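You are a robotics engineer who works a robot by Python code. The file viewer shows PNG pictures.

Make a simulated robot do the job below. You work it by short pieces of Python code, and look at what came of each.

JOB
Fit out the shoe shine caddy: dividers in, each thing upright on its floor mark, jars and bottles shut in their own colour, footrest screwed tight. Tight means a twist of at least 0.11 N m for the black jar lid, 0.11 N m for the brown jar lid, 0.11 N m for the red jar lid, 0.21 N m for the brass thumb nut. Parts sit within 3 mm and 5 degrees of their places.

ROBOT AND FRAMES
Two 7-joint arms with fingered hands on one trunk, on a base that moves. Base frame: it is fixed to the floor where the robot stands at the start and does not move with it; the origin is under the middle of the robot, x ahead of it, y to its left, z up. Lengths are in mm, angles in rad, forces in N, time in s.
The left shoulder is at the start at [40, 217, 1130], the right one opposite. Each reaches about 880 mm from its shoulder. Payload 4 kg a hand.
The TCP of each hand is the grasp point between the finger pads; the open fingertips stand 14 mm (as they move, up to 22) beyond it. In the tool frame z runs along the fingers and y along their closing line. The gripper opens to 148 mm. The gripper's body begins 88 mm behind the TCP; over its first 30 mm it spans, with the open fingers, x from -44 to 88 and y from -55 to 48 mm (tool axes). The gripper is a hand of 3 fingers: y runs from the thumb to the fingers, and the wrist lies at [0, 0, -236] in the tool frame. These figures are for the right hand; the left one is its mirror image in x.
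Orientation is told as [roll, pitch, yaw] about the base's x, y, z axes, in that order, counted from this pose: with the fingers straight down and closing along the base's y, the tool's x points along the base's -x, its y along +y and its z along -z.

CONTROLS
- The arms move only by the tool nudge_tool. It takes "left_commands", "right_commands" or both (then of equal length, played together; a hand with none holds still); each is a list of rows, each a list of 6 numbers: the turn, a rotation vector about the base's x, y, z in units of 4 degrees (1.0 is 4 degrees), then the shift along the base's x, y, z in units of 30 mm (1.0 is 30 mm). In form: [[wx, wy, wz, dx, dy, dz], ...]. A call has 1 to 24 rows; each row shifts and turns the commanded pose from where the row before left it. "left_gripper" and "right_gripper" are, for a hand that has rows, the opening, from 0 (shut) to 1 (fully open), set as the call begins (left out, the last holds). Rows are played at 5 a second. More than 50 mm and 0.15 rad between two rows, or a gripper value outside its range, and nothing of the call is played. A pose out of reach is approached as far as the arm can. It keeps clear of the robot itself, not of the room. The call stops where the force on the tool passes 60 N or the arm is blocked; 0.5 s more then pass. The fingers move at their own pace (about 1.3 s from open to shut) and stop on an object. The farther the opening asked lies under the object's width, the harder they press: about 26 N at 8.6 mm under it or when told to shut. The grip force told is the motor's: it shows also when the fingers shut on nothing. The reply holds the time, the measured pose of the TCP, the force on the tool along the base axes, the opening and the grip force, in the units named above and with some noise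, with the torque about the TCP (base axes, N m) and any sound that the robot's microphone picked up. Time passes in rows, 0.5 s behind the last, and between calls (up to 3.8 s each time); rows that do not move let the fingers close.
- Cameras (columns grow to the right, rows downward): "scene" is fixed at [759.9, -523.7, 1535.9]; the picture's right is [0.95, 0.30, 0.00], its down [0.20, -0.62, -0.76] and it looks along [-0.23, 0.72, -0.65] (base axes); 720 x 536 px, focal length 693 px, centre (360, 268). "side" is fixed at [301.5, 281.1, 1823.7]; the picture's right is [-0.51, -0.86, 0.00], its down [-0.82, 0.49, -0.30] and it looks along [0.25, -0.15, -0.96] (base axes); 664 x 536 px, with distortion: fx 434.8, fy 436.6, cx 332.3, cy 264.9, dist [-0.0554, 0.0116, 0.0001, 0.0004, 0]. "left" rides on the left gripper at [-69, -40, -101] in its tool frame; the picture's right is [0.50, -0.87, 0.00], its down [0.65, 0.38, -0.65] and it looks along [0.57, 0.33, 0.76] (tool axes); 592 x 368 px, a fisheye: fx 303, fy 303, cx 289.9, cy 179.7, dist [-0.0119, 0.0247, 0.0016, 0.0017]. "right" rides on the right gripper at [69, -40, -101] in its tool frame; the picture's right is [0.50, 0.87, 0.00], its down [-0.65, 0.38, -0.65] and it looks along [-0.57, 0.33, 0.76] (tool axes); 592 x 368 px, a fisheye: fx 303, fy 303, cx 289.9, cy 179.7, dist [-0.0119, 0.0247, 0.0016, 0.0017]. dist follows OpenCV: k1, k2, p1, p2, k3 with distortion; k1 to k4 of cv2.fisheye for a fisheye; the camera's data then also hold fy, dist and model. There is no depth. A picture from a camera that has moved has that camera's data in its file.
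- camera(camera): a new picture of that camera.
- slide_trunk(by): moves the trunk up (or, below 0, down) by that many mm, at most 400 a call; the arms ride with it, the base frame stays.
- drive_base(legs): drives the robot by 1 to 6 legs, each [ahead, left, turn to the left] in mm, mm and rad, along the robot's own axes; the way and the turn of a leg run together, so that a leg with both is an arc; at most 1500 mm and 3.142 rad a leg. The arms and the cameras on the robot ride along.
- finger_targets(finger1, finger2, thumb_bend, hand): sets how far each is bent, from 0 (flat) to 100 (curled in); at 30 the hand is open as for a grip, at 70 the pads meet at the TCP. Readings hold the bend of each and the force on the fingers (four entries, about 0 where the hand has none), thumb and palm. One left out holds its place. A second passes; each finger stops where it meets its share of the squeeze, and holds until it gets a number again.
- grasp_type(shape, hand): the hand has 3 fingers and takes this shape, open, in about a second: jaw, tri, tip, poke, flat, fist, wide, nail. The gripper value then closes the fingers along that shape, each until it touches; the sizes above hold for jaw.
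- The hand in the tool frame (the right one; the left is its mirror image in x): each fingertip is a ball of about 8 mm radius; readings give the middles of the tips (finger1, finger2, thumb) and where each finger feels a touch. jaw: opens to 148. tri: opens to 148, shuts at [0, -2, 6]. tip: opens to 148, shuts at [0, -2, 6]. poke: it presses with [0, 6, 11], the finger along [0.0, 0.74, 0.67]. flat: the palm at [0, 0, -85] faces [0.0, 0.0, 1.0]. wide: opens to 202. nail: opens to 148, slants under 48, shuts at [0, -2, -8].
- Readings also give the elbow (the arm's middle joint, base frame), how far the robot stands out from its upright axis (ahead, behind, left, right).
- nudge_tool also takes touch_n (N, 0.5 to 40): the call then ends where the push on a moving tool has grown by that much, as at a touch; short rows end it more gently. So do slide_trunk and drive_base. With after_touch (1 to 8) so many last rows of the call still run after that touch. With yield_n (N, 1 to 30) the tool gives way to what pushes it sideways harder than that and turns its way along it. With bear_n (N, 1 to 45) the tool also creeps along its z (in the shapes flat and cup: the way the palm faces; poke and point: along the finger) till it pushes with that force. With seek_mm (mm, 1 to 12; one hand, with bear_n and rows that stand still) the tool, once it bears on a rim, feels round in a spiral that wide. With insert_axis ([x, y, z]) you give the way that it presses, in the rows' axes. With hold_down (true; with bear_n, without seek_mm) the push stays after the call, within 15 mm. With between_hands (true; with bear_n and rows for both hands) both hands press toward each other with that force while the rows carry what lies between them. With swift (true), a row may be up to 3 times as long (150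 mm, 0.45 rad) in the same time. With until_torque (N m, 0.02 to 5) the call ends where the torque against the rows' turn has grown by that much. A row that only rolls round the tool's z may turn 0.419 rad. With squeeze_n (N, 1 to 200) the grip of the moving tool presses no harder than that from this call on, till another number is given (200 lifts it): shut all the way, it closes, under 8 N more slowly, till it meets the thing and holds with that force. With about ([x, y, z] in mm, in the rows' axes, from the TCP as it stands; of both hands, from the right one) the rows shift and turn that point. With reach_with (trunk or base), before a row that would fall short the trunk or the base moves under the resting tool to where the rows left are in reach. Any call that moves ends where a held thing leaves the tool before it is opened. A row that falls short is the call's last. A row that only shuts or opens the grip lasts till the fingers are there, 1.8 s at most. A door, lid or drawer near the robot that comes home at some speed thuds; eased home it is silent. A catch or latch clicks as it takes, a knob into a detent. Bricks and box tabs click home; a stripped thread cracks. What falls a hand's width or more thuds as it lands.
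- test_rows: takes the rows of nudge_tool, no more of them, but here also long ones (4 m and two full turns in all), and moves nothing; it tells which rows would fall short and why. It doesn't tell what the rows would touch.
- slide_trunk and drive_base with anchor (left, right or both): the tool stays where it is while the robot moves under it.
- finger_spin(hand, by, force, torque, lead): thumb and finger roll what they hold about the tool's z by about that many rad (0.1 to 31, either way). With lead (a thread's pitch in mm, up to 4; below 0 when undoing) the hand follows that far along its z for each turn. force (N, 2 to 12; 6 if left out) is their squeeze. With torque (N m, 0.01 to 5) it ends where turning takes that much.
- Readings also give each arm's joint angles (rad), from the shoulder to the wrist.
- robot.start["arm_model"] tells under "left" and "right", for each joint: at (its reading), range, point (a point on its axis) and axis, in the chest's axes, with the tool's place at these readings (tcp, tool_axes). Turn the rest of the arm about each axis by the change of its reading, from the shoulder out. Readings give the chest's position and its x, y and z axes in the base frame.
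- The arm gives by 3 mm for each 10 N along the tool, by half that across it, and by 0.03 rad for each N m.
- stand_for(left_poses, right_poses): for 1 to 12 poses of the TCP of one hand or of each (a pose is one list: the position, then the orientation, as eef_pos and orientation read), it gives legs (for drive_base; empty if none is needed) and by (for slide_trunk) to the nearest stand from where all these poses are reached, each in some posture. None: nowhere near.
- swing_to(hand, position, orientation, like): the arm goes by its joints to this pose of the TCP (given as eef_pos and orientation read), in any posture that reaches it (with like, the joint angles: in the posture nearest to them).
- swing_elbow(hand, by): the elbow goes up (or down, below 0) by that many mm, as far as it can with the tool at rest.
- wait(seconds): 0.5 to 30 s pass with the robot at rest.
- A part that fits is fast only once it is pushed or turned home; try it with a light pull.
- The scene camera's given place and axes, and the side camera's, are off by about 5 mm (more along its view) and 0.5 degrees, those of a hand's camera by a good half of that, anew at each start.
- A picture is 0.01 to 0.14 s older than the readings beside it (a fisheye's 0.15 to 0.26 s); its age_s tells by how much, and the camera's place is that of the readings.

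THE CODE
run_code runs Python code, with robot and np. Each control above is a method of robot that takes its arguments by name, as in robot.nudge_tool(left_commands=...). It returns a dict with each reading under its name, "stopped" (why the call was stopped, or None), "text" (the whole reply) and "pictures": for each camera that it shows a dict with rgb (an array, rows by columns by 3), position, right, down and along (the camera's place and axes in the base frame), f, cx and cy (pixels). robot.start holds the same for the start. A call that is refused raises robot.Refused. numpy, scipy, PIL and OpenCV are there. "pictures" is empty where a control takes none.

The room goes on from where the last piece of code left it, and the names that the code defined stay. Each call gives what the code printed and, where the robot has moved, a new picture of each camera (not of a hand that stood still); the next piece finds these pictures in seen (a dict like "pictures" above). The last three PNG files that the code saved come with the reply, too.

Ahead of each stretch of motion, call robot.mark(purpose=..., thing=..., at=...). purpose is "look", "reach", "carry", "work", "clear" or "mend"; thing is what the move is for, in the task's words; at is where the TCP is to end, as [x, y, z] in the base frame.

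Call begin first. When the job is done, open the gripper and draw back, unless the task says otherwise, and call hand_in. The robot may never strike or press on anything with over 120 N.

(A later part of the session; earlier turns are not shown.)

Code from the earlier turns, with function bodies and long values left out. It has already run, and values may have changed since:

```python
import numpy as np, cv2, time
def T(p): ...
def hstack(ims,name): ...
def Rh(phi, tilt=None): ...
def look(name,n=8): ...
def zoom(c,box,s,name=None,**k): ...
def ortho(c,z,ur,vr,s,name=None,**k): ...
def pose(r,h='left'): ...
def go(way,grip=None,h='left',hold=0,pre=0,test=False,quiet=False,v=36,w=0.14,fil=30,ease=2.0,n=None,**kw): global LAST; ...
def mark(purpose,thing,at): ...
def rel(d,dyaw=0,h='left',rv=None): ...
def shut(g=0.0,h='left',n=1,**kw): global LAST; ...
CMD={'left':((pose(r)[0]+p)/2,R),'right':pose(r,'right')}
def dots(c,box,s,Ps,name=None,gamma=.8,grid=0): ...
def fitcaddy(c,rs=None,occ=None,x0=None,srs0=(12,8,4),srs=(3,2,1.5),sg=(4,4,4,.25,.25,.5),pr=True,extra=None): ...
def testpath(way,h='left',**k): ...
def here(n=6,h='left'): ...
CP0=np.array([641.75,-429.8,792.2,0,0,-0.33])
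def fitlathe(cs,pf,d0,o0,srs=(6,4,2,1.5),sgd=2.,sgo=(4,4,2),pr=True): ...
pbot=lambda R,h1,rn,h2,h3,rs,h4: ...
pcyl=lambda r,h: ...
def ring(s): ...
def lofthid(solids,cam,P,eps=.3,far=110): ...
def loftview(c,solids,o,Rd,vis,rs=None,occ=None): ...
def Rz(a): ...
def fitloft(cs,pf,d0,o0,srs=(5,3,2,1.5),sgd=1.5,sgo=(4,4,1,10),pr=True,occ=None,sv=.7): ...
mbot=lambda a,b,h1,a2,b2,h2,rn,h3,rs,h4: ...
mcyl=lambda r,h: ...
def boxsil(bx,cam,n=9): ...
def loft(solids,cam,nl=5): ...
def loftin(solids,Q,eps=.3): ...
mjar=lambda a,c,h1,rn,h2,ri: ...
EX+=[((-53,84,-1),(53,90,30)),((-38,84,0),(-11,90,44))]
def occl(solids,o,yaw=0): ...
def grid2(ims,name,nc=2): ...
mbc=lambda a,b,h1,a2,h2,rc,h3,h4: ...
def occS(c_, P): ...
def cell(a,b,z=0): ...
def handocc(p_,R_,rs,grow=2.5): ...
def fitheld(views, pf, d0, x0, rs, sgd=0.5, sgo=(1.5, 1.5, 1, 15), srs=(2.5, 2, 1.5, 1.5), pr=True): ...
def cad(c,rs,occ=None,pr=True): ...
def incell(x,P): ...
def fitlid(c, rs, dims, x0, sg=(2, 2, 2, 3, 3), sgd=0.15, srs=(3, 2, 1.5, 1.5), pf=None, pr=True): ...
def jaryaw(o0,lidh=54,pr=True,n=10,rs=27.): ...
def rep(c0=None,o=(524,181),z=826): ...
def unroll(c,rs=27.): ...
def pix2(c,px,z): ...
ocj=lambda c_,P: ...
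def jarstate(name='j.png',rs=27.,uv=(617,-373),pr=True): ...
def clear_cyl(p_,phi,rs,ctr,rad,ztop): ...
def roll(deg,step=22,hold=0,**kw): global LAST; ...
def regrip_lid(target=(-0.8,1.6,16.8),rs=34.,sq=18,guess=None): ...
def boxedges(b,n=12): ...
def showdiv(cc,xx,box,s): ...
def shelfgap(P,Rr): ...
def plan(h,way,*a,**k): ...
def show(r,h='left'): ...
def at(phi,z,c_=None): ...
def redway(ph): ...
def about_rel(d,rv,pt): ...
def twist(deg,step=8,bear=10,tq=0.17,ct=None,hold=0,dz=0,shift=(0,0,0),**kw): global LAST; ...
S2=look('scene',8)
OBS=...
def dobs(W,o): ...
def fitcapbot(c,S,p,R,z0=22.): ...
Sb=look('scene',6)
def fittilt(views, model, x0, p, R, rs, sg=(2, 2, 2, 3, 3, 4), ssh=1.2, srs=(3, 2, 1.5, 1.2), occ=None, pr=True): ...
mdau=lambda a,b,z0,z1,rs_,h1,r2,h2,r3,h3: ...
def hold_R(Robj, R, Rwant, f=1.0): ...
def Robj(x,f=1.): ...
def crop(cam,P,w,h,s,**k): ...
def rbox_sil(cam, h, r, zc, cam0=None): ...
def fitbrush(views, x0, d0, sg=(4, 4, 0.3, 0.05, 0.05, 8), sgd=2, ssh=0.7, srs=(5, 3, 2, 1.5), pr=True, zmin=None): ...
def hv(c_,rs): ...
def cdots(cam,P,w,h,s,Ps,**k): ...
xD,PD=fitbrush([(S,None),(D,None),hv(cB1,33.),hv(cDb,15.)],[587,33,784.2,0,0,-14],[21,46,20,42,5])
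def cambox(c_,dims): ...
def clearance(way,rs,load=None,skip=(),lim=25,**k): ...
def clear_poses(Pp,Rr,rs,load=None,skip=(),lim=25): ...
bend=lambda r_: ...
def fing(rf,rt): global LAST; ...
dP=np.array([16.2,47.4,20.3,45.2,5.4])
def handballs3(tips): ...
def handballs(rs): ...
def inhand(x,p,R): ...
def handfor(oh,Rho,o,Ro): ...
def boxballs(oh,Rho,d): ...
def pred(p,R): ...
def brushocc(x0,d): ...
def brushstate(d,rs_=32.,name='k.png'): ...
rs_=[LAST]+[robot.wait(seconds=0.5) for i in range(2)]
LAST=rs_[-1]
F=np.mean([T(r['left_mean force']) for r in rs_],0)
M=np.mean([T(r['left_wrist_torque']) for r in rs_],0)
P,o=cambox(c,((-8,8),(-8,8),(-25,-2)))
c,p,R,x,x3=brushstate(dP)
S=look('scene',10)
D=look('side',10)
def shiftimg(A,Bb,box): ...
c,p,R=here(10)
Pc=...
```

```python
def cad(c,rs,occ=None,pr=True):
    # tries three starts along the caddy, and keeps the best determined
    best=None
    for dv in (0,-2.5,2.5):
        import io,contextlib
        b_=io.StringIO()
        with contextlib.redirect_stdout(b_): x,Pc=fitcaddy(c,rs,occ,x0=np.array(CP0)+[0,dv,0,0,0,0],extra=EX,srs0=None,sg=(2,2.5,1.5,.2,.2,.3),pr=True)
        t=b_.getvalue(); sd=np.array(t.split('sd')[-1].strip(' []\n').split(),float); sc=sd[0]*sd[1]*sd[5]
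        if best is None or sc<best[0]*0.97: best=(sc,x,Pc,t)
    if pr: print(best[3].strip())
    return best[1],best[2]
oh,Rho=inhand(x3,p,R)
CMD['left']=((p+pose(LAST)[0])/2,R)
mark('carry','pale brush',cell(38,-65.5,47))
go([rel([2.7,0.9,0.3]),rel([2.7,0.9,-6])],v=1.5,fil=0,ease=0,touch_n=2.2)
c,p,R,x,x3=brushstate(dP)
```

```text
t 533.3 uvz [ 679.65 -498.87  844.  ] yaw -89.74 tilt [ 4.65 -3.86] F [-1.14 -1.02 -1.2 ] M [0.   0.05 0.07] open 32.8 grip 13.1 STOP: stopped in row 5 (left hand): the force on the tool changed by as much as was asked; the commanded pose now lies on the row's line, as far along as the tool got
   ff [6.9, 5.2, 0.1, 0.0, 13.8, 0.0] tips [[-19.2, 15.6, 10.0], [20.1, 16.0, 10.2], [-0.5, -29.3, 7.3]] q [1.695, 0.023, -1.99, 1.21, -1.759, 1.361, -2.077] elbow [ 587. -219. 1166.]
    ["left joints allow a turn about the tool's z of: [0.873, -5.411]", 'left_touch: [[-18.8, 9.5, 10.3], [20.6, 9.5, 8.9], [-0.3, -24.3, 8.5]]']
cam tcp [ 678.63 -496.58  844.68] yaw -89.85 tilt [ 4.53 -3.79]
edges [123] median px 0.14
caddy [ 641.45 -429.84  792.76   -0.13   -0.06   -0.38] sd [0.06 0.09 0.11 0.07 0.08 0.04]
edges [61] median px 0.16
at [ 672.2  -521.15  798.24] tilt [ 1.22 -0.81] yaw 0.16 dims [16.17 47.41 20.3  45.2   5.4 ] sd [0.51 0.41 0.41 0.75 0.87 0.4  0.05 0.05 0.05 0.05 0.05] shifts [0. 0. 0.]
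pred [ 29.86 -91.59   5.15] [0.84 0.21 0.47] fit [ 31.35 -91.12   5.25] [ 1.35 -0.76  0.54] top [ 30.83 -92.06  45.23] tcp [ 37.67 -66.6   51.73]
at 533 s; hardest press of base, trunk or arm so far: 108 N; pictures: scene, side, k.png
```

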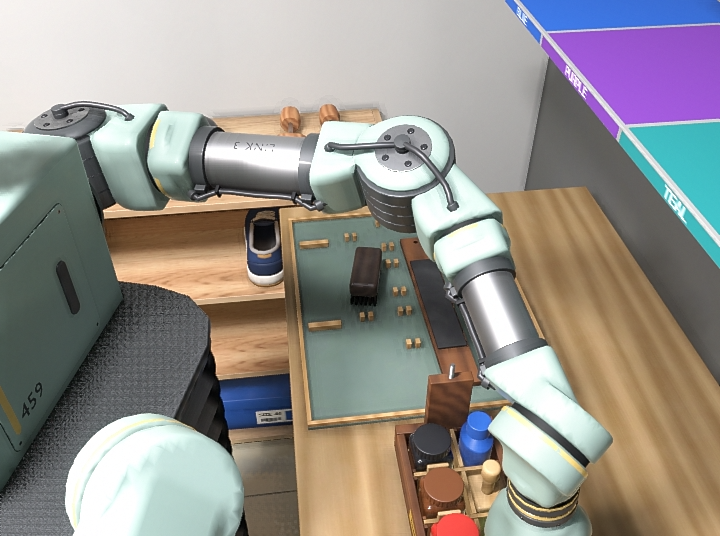

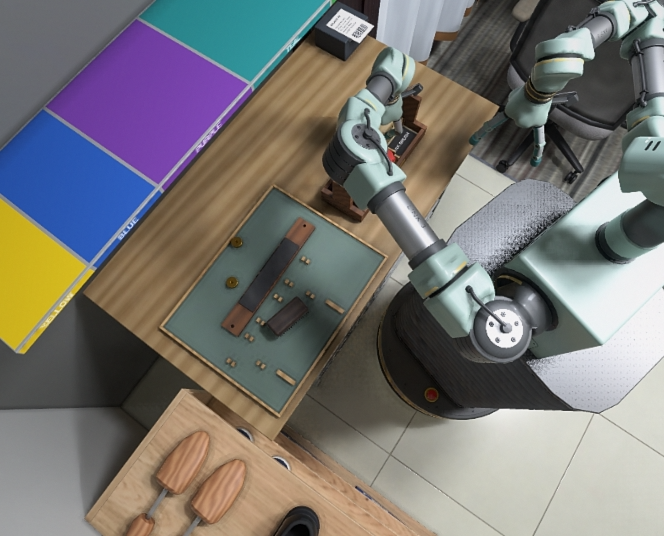

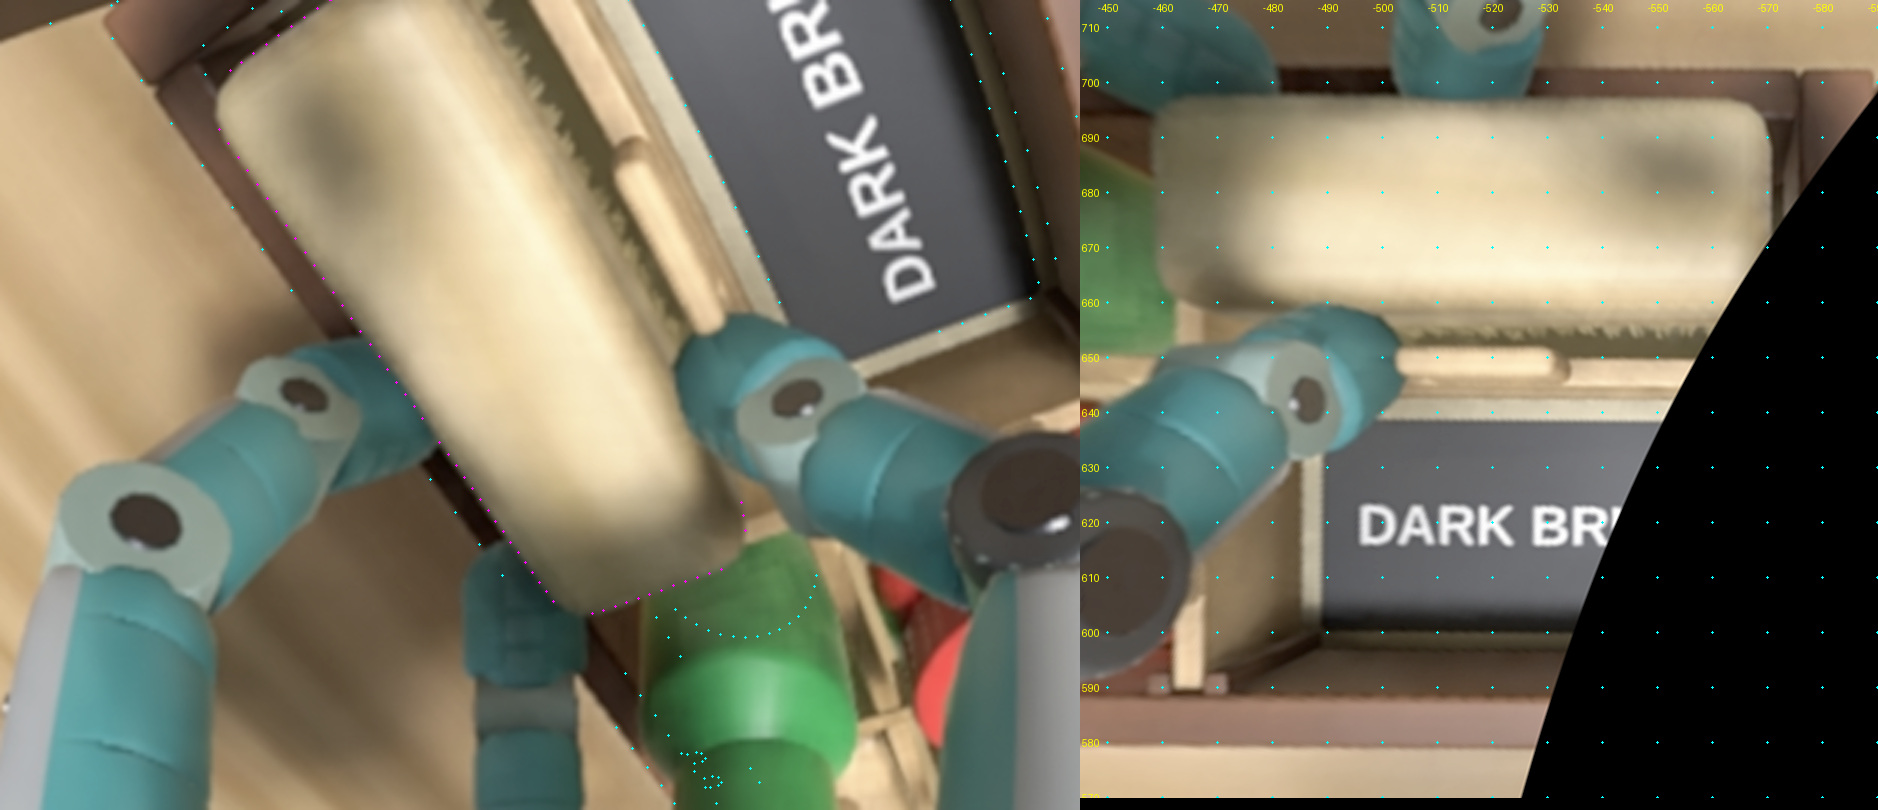

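```python
def probe(n=3):
    global LAST
    rs_=[LAST]+[robot.wait(seconds=0.5) for i in range(n-1)]; LAST=rs_[-1]
    F=np.mean([T(r['left_mean force']) for r in rs_],0); M=np.mean([T(r['left_wrist_torque']) for r in rs_],0); print('F',F,'M',M.round(3)); show(LAST); return F,M
CMD['left']=((p+pose(LAST)[0])/2,R)
go([rel([-0.7,-0.3,-0.5]),rel([-0.7,-0.3,-2.5])],n=2,ease=0,fil=0,hold=3,quiet=True)
F,M=probe()
c,p,R,x,x3=brushstate(dP)
```

```text
F [-1.24  0.27  2.58] M [ 0.09 -0.01  0.05]
t 535.4 uvz [ 679.56 -499.05  843.6 ] yaw -89.74 tilt [ 4.77 -3.74] F [-1.26  0.37  1.9 ] M [ 0.09 -0.01  0.06] open 32.8 grip 14.6 STOP: None
   ff [7.0, 8.3, 0.0, 0.0, 14.1, 0.0] tips [[-19.2, 15.6, 10.0], [20.1, 16.0, 10.2], [-0.5, -29.3, 7.3]] q [1.693, 0.019, -1.991, 1.206, -1.761, 1.361, -2.075] elbow [ 585. -222. 1167.]
    ['left_touch: [[-19.6, 9.7, 10.0], [19.5, 13.1, 13.3], [0.1, -24.5, 8.6]]']
cam tcp [ 679.78 -496.67  844.07] yaw -89.81 tilt [ 4.71 -3.74]
edges [126] median px 0.17
caddy [ 642.68 -429.77  792.38   -0.21   -0.12   -0.36] sd [0.06 0.08 0.1  0.06 0.08 0.04]
edges [60] median px 0.15
at [ 673.77 -521.02  797.66] tilt [ 1.42 -1.25] yaw 0.21 dims [16.18 47.41 20.3  45.2   5.4 ] sd [0.52 0.41 0.41 0.74 0.86 0.39 0.04 0.05 0.05 0.05 0.05] shifts [0. 0. 0.]
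pred [ 29.91 -91.74   4.71] [0.88 0.04 0.52] fit [ 31.67 -91.07   4.89] [ 1.63 -1.13  0.57] top [ 30.88 -92.22  44.86] tcp [ 37.62 -66.86  51.37]
at 535 s; hardest press of base, trunk or arm so far: 108 N; pictures: scene, side, k.png
```

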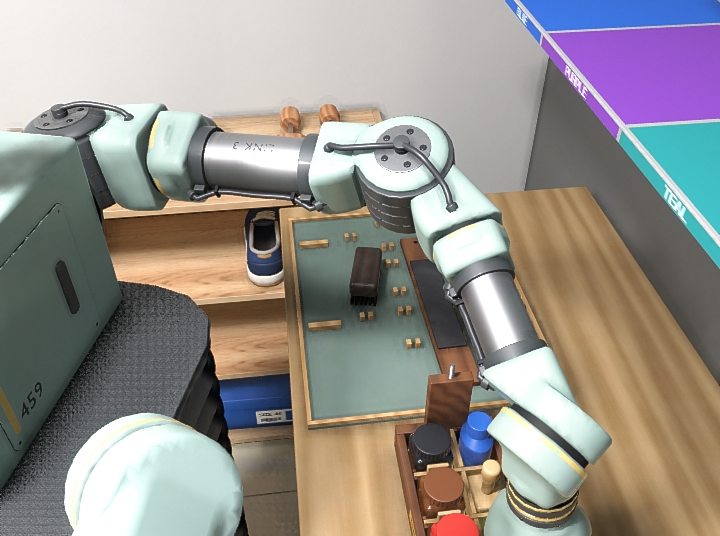

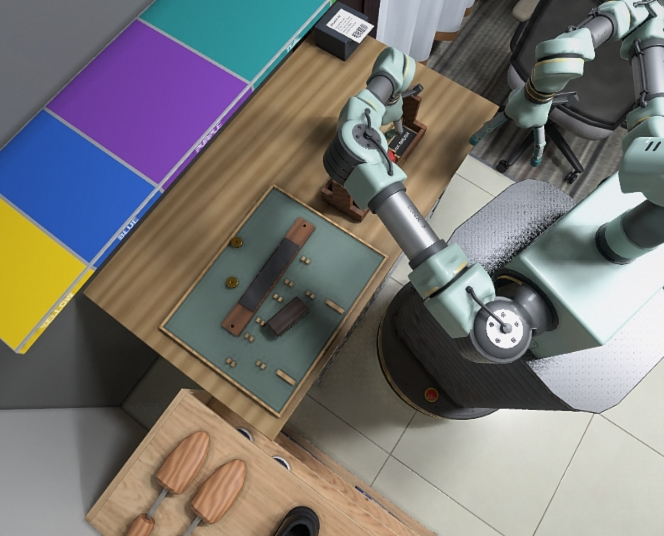

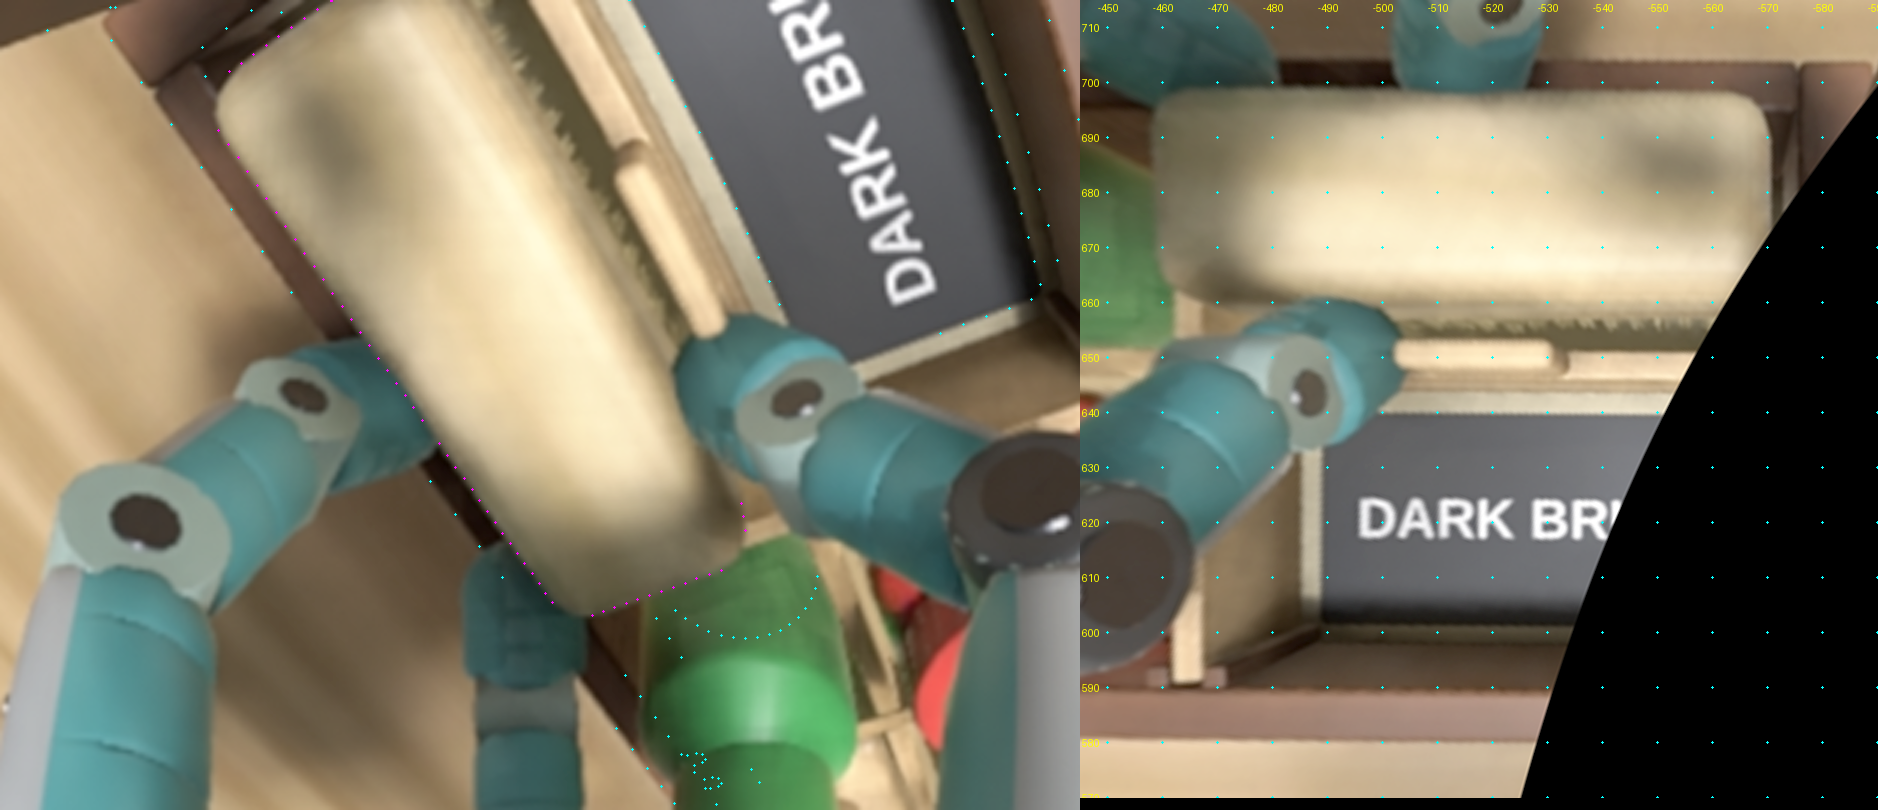

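```python
mark('clear','pale brush',p+[0,0,40])
go([rel([0.2,0.6,1.6])],n=1,hold=1,quiet=True)
shut(0.43,n=3)
c,p,R=here(10); tips=np.array(LAST['left_fingertips'])
x0=np.r_[cell(30.6,-91.3,0.8),0,0,0]; x,Pc=cad(c,40.,brushocc(x0,dP))
x0[:3]+=x[:3]-np.array(CP0[:3])
x3,PP=fitbrush([hv(c,tips)],x0,dP,sgd=.05,ssh=[.05],sg=(3,3,.7,.3,.3,3),srs=(6,4,2,1.5),zmin=30)
print('brush in caddy',incell(x,x3),x3[3:6]-x[3:6])
hstack([dots(c,(110,0,470,270),3,[PP[0],Pc]),ortho(c,x[2]+41,(570,715),(-590,-445),5.5,gamma=.7)],'k.png')
```

```text
t 537.5 uvz [ 678.52 -497.02  844.  ] yaw -89.92 tilt [ 4.76 -3.82] F [0.11 0.72 0.4 ] M [0.01 0.02 0.02] open 64.5 grip 0.2 STOP: None
   ff [0.0, 0.0, 0.1, 0.1, 0.0, 0.1] tips [[-35.0, 19.7, 6.6], [34.8, 19.8, 6.6], [0.3, -40.6, 5.7]] q [1.693, 0.024, -1.99, 1.213, -1.761, 1.358, -2.073] elbow [ 585. -222. 1164.]
    ["left joints allow a turn about the tool's z of: [0.873, -5.411]"]
cam tcp [ 679.46 -494.83  844.61] yaw -89.90 tilt [ 4.7 -3.9]
edges [120] median px 0.16
caddy [ 642.36 -429.12  793.72   -0.08   -0.12   -0.42] sd [0.08 0.09 0.12 0.09 0.08 0.06]
edges [63] median px 0.15
at [ 672.52 -519.64  795.96] tilt [0.19 0.01] yaw 0.25 dims [16.18 47.42 20.3  45.21  5.4 ] sd [0.23 0.18 0.25 0.29 0.29 0.17 0.05 0.05 0.05 0.05 0.05] shifts [0. 0. 0.]
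brush in caddy [ 30.83 -90.29   2.05] [0.27 0.14 0.68]
at 538 s; hardest press of base, trunk or arm so far: 108 N; pictures: scene, left, side, k.png
```

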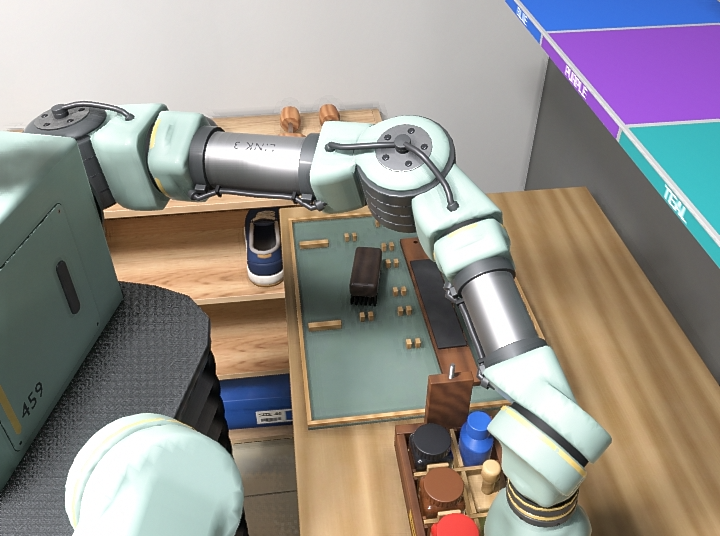

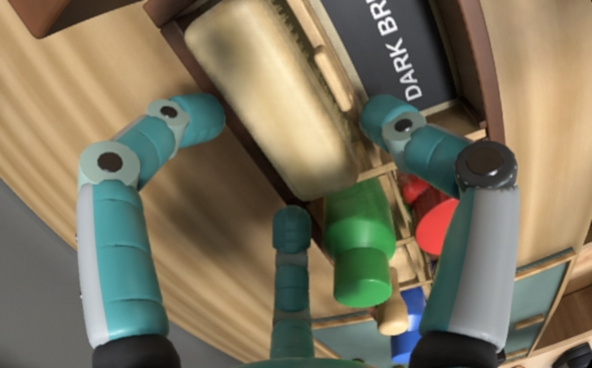

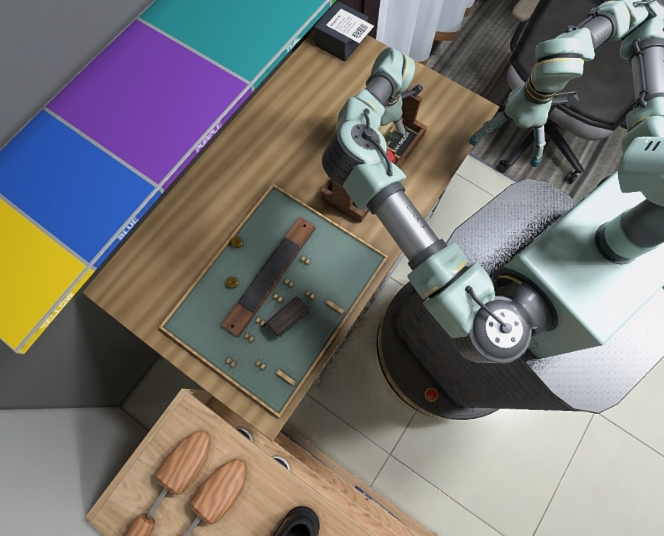

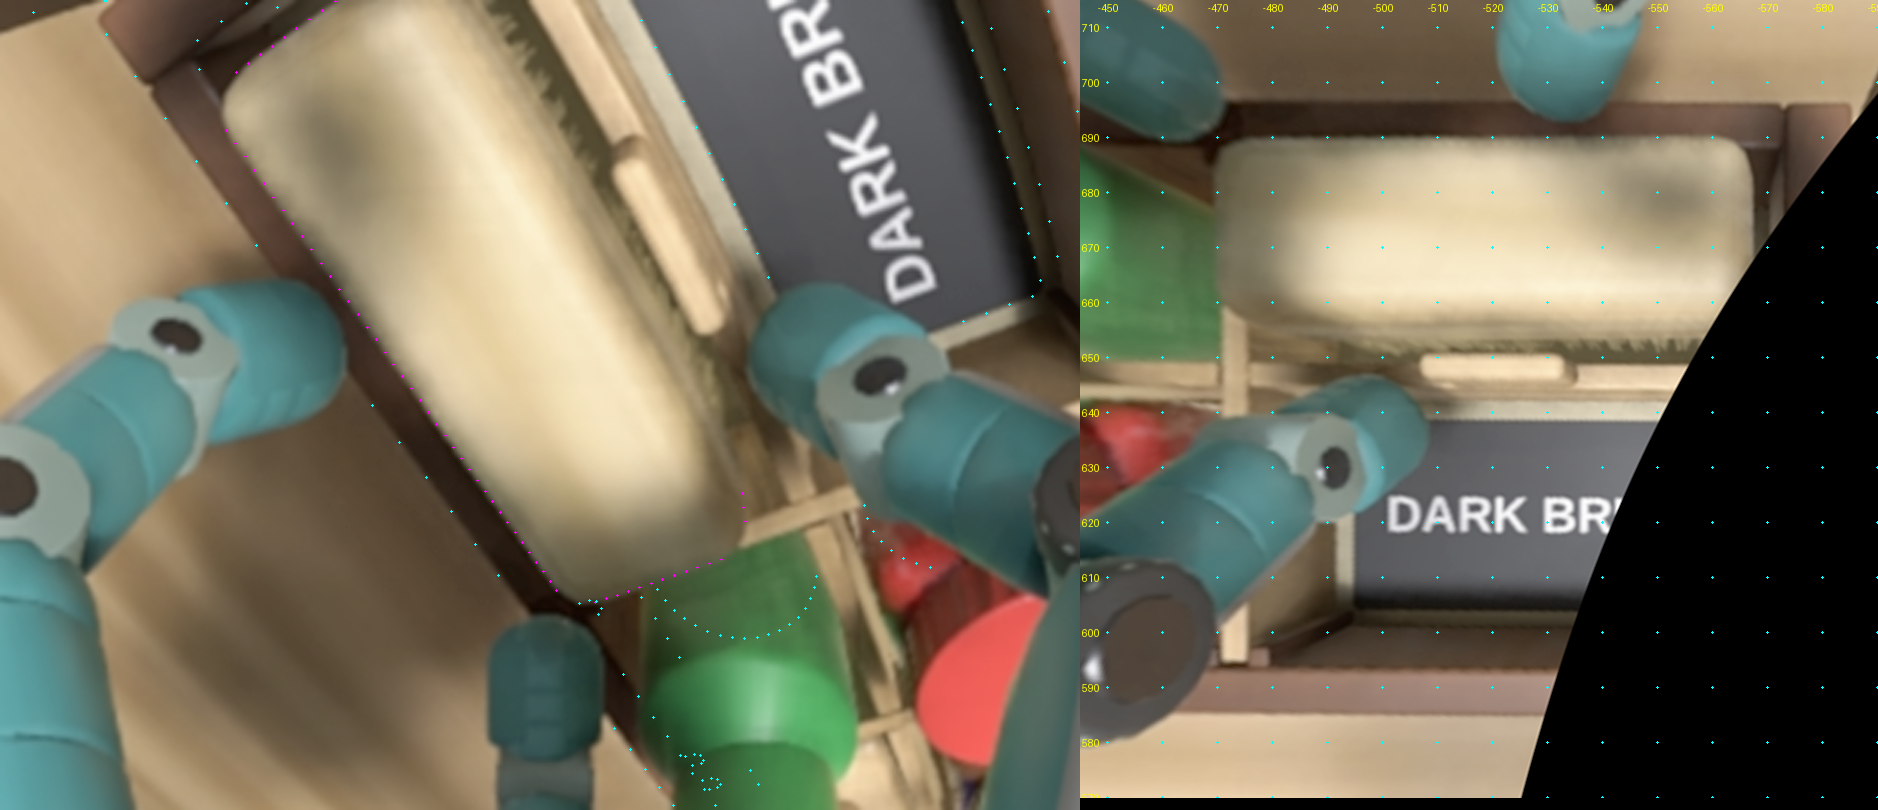

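```python
OBS['paleC']=('b',cell(30.8,-90.5)[:2],(16.2,47.5),0,838.3)
CMD['left']=((p+pose(LAST)[0])/2,R); p0=CMD['left'][0]
dD=np.array([21.4,47.7,17.5,44.8,5.6])
RD=Rz(xD[5])@Rh(90,[0,-2,0]); offD=np.array([-22.4,25.0,46.5]); pD=xD[:3]+Rz(xD[5])@offD; phv=xD[:3]+Rz(xD[5])@[-26,25,68]
way=[([p0[0],p0[1],880],None),([668,-485,935],Rh(-85)),([575,-300,955],Rh(-20)),([560,-150,940],Rh(30)),(phv+[0,-15,22],RD),(phv,None)]
clearance(way,40,fil=14,lim=20); testpath(way)
mark('reach','dark brush',pD)
go(way,fil=14,v=42,w=.145,hold=0)
fing(14,60)
c,p,R=here(8); S=look('scene',8); tips=np.array(LAST['left_fingertips'])
x2,PP=fitbrush([hv(c,tips),(S,handocc(p,R,tips))],xD[:6],dD,sgd=.4,ssh=[.05,1.2])
print('tcp in brush frame',Rz(-x2[5])@(p-x2[:3]),'want',offD)
hstack([dots(c,(130,0,500,280),3,[PP[0]]),cdots(S,[587,35,820],35,42,9,[PP[1]])],'j.png')
```

```text
shelf 137 {'dark': (7.2, [568.0, 65.0, 852.0]), 'studL': (17.3, [574.0, -291.0, 954.0]), 'studR': (14.5, [679.0, -496.0, 844.0]), 'green': (11.0, [679.0, -496.0, 844.0]), 'greenb': (-0.1, [679.0, -496.0, 856.0]), 'tabL': (4.0, [679.0, -496.0, 846.0]), 'divL': (3.4, [679.0, -496.0, 844.0]), 'wallF': (4.7, [679.0, -496.0, 844.0]), 'paleC': (2.6, [679.0, -496.0, 844.0])}
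8 every row is in reach
t 544.3 uvz [566.7   63.89 852.6 ] yaw 76.93 tilt [ 1.62 -0.61] F [-0.54  0.25  0.3 ] M [ 0.04 -0.02  0.  ] open 64.3 grip 0.0 STOP: None
   ff [0.0, 0.1, 0.0, 0.1, 0.0, 0.0] tips [[-34.6, 19.7, 5.9], [34.8, 19.8, 6.6], [0.3, -40.6, 5.7]] q [1.967, 1.66, -2.096, 2.192, -2.234, 1.752, 0.08] elbow [ 355.  252. 1117.]
    ["left joints allow a turn about the tool's z of: [2.967, -2.967]"]
t 545.5 uvz [567.09  64.03 851.5 ] yaw 76.93 tilt [ 1.65 -0.5 ] F [ 0.01 -0.22  1.  ] M [-0.01 -0.03 -0.03] open 55.9 grip 0.1 STOP: None
   ff [0.0, 0.0, 0.0, 0.0, 0.0, 0.0] tips [[-14.1, 8.6, 5.2], [14.3, 8.0, 6.8], [-0.1, -61.7, 6.2]] q [1.965, 1.658, -2.098, 2.194, -2.234, 1.749, 0.084] elbow [ 352.  254. 1119.]
   bend [65.0, 66.0, 42.0]
cam tcp [566.2   63.64 852.48] yaw 76.90 tilt [ 1.76 -0.5 ]
edges [111, 111] median px 0.15
at [586.44  35.3  784.52] tilt [-0.05  0.03] yaw -13.51 dims [21.37 47.87 17.54 45.32  5.8 ] sd [0.11 0.24 0.26 0.05 0.05 0.07 0.07 0.23 0.36 0.34 0.37] shifts [-0.  -0.   0.   0.9  0.1 -0.5]
tcp in brush frame [-26.3   22.82  67.96] want [-22.4  25.   46.5]
at 545 s; hardest press of base, trunk or arm so far: 108 N; pictures: scene, left, side, j.png
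```

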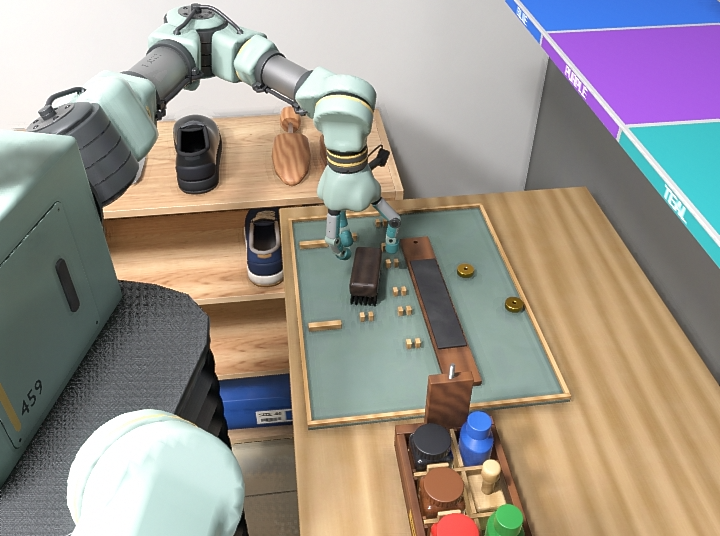

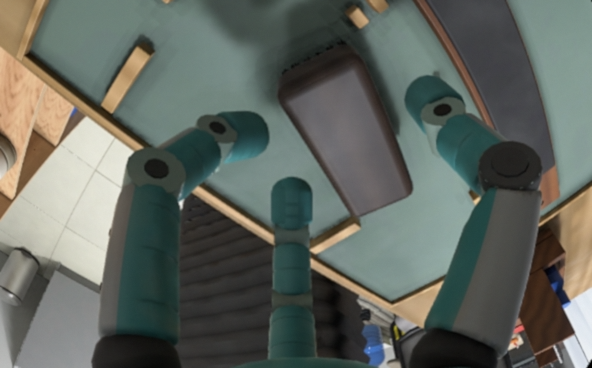

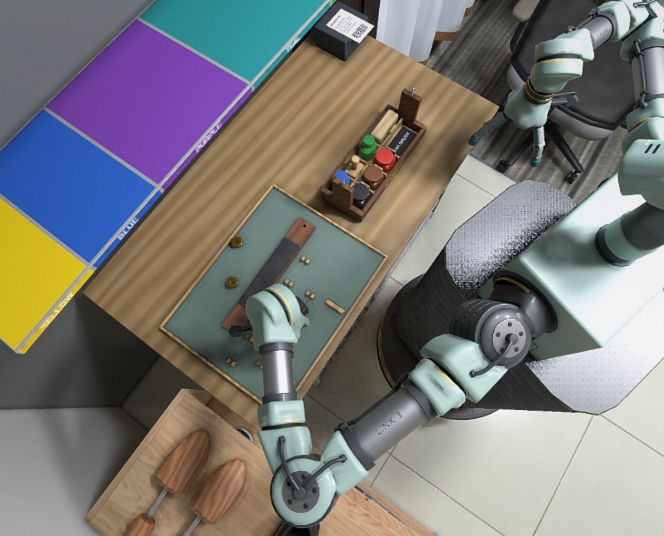

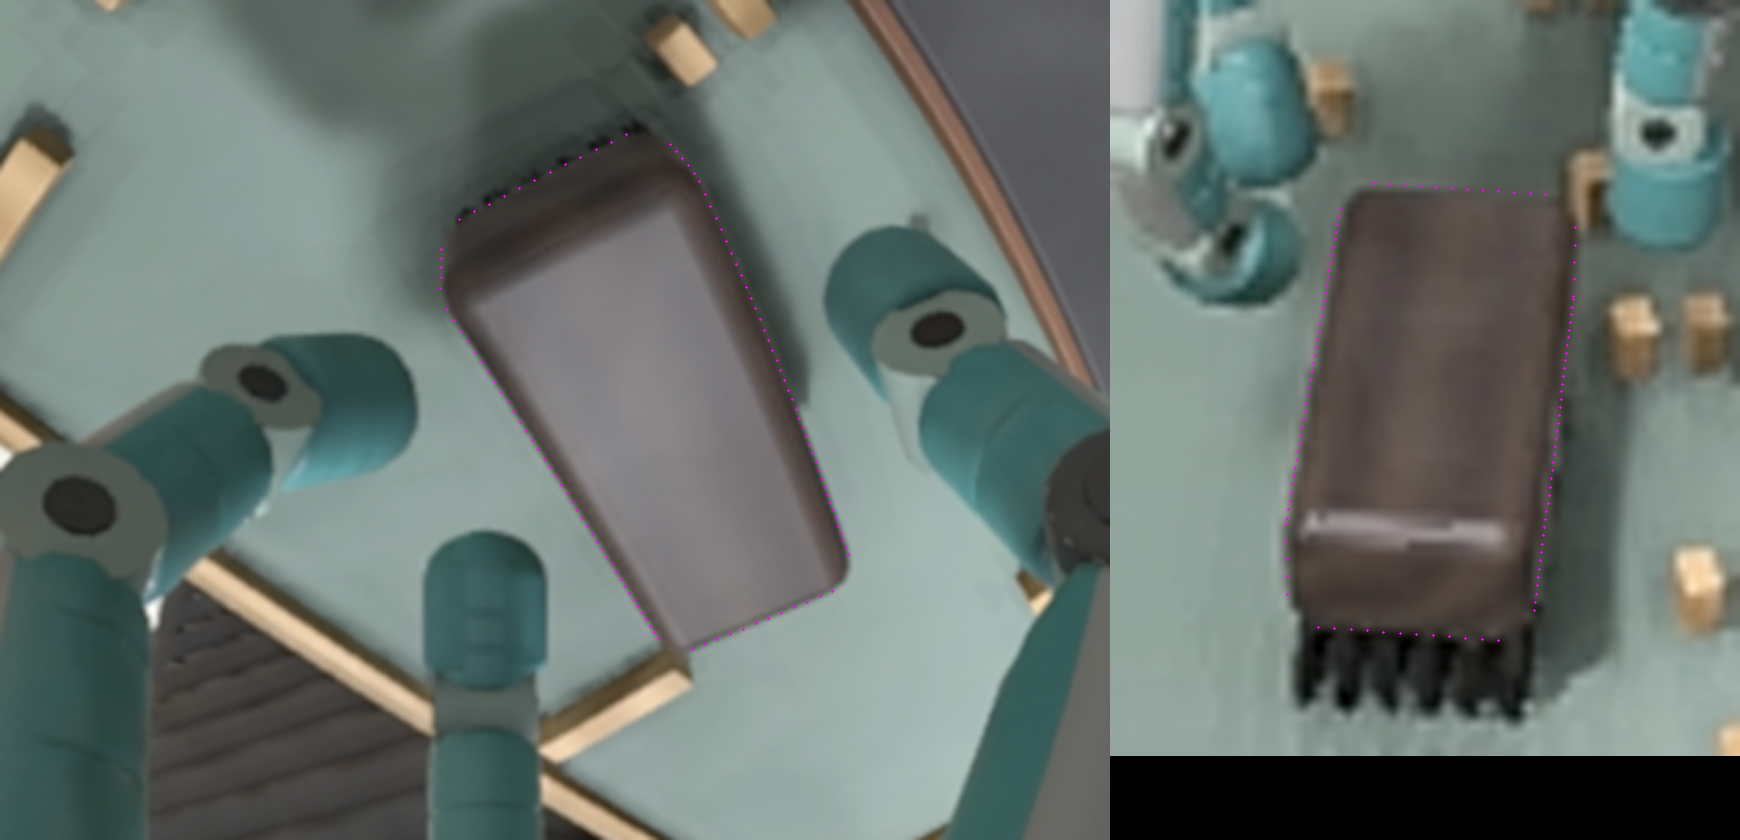

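```python
CMD['left']=((p+pose(LAST)[0])/2,R); p0=CMD['left'][0]; Q=Rz(x2[5]); cur=Q.T@(p-x2[:3])
RD=Rz(x2[5])@Rh(90,[0,-2,0])
go([(p0+Q@(np.array([-25.3,25.5,58])-cur),RD),(p0+Q@(np.array([-24.6,25.5,47.3])-cur),None),(p0+Q@(np.array([-21.7,25.5,46.6])-cur),None)],v=5,fil=1,ease=1,touch_n=3,hold=1,squeeze_n=16)
c,p,R=here(6); tips=np.array(LAST['left_fingertips'])
x2,PP=fitbrush([hv(c,tips)],x2[:6],dD,sgd=.1,ssh=[.05])
print('tcp in brush frame',Rz(-x2[5])@(p-x2[:3]))
```

```text
t 547.0 uvz [572.16  65.43 830.2 ] yaw 76.93 tilt [ 1.65 -0.5 ] F [-0.4  -0.15 -0.2 ] M [-0.02  0.03 -0.01] open 55.5 grip 0.2 STOP: None
   ff [0.1, 0.3, 0.1, 0.1, 0.0, 0.1] tips [[-13.3, 8.2, 5.8], [12.6, 8.0, 6.1], [-0.1, -61.7, 6.2]] q [1.922, 1.639, -2.14, 2.161, -2.227, 1.644, 0.124] elbow [ 362.  252. 1120.]
    ["left joints allow a turn about the tool's z of: [3.142, -2.793]"]
cam tcp [571.36  66.6  829.69] yaw 76.82 tilt [ 1.68 -0.44]
edges [110] median px 0.14
at [589.    36.7  784.15] tilt [-0.06  0.03] yaw -13.57 dims [21.24 47.67 17.48 44.78  5.64] sd [0.09 0.18 0.21 0.05 0.05 0.08 0.05 0.09 0.1  0.09 0.1 ] shifts [ 0.  0. -0.]
tcp in brush frame [-24.16  24.92  45.54]
at 547 s; hardest press of base, trunk or arm so far: 108 N; pictures: scene, left, side
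```

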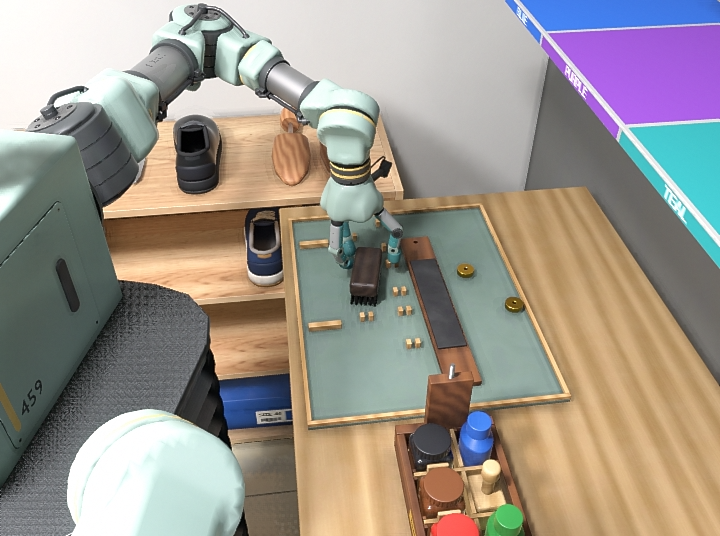

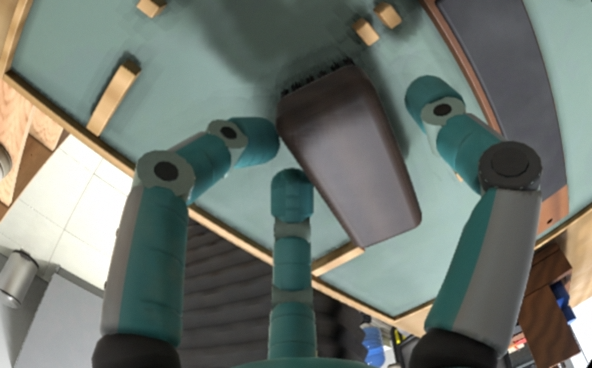

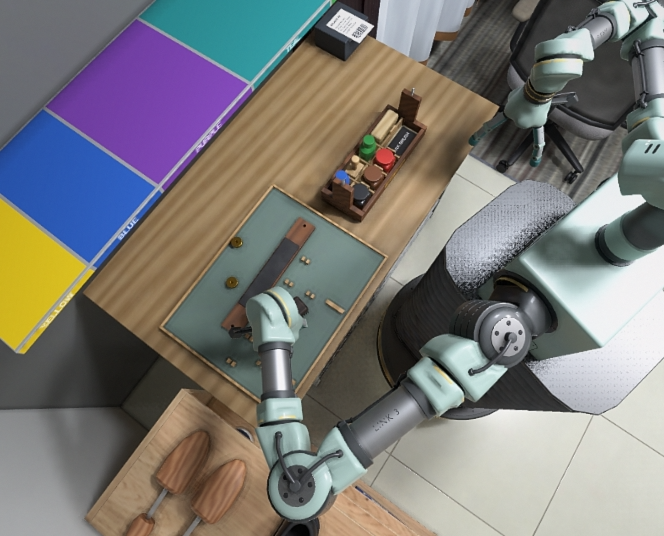

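```python
r=robot.finger_targets(thumb_bend=bend(34),hand='left'); LAST=r; show(r); print(r['left_bend'])
CMD['left']=((p+pose(LAST)[0])/2,R)
mark('carry','dark brush',cell(-42,-66,52))
go([rel([0,-3,18])],v=7,ease=1,hold=3)
c,p,R=here(10); S=look('scene',10); tips=np.array(LAST['left_fingertips'])
for tl in (0,-4):
    x3,PP=fitbrush([hv(c,tips),(S,handocc(p,R,tips))],np.r_[p+Q@[19-tl*.7,-25,-46.5],0,tl,-13.5],dD,sgd=.05,ssh=[.05,.8],sg=(4,4,2,3,5,8),srs=(5,3,2,1.5))
oh,Rho=inhand(x3,p,R); print('tips in brush frame',[(Rho.T@(t-oh)).round(1) for t in tips])
hstack([dots(c,(130,0,500,280),3,[PP[0]]),cdots(S,[587,35,835],35,42,9,[PP[1]])],'j.png')
```

```text
t 548.1 uvz [572.16  65.43 830.2 ] yaw 76.93 tilt [ 1.65 -0.5 ] F [ 0.15 -0.4   0.  ] M [-0.02  0.05  0.04] open 41.0 grip 14.3 STOP: None
   ff [7.0, 7.5, 0.1, 0.0, 14.4, 0.1] tips [[-12.8, 11.4, 5.9], [13.5, 12.0, 6.3], [0.8, -43.2, 6.1]] q [1.922, 1.639, -2.142, 2.161, -2.227, 1.642, 0.124] elbow [ 362.  252. 1120.]
    ['left_touch: [[-13.5, 6.2, 5.6], [12.7, 6.5, 6.2], [0.2, -38.9, 5.4]]']
[65.0, 65.0, 52.0]
t 549.6 uvz [572.68  64.41 848.9 ] yaw 76.93 tilt [ 1.65 -0.5 ] F [-0.16 -0.59 -1.9 ] M [ 0.    0.   -0.02] open 41.2 grip 14.7 STOP: None
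   ff [7.1, 7.8, 0.1, 0.1, 14.8, 0.0] tips [[-12.8, 11.4, 5.9], [12.9, 12.1, 5.7], [0.8, -43.2, 6.1]] q [1.939, 1.642, -2.089, 2.175, -2.225, 1.721, 0.093] elbow [ 358.  252. 1120.]
    ["left joints allow a turn about the tool's z of: [2.967, -2.967]", 'left_touch: [[-12.6, 6.4, 6.3], [12.9, 6.1, 5.2], [-0.7, -37.9, 6.0]]']
cam tcp [571.19  64.46 847.28] yaw 76.77 tilt [ 1.73 -0.48]
edges [89, 88] median px 0.13
at [582.57  35.92 801.18] tilt [ 0.41 -1.71] yaw -12.78 dims [21.39 47.7  17.49 44.81  5.6 ] sd [0.2  0.25 0.25 0.25 0.38 0.1  0.04 0.05 0.05 0.05 0.05] shifts [-0.   0.   0.   1.  -0.2 -0.1]
edges [88, 89] median px 0.15
at [582.59  35.91 801.18] tilt [ 0.38 -1.77] yaw -12.77 dims [21.38 47.7  17.49 44.81  5.6 ] sd [0.2  0.26 0.26 0.25 0.38 0.1  0.04 0.05 0.05 0.05 0.05] shifts [-0.   0.   0.   1.  -0.2 -0.1]
tips in brush frame [array([-27.4,  38.7,  40.1]), array([-28.3,  13.1,  40.7]), array([27.1, 24.7, 40.3])]
at 550 s; hardest press of base, trunk or arm so far: 108 N; pictures: scene, left, side, j.png
```

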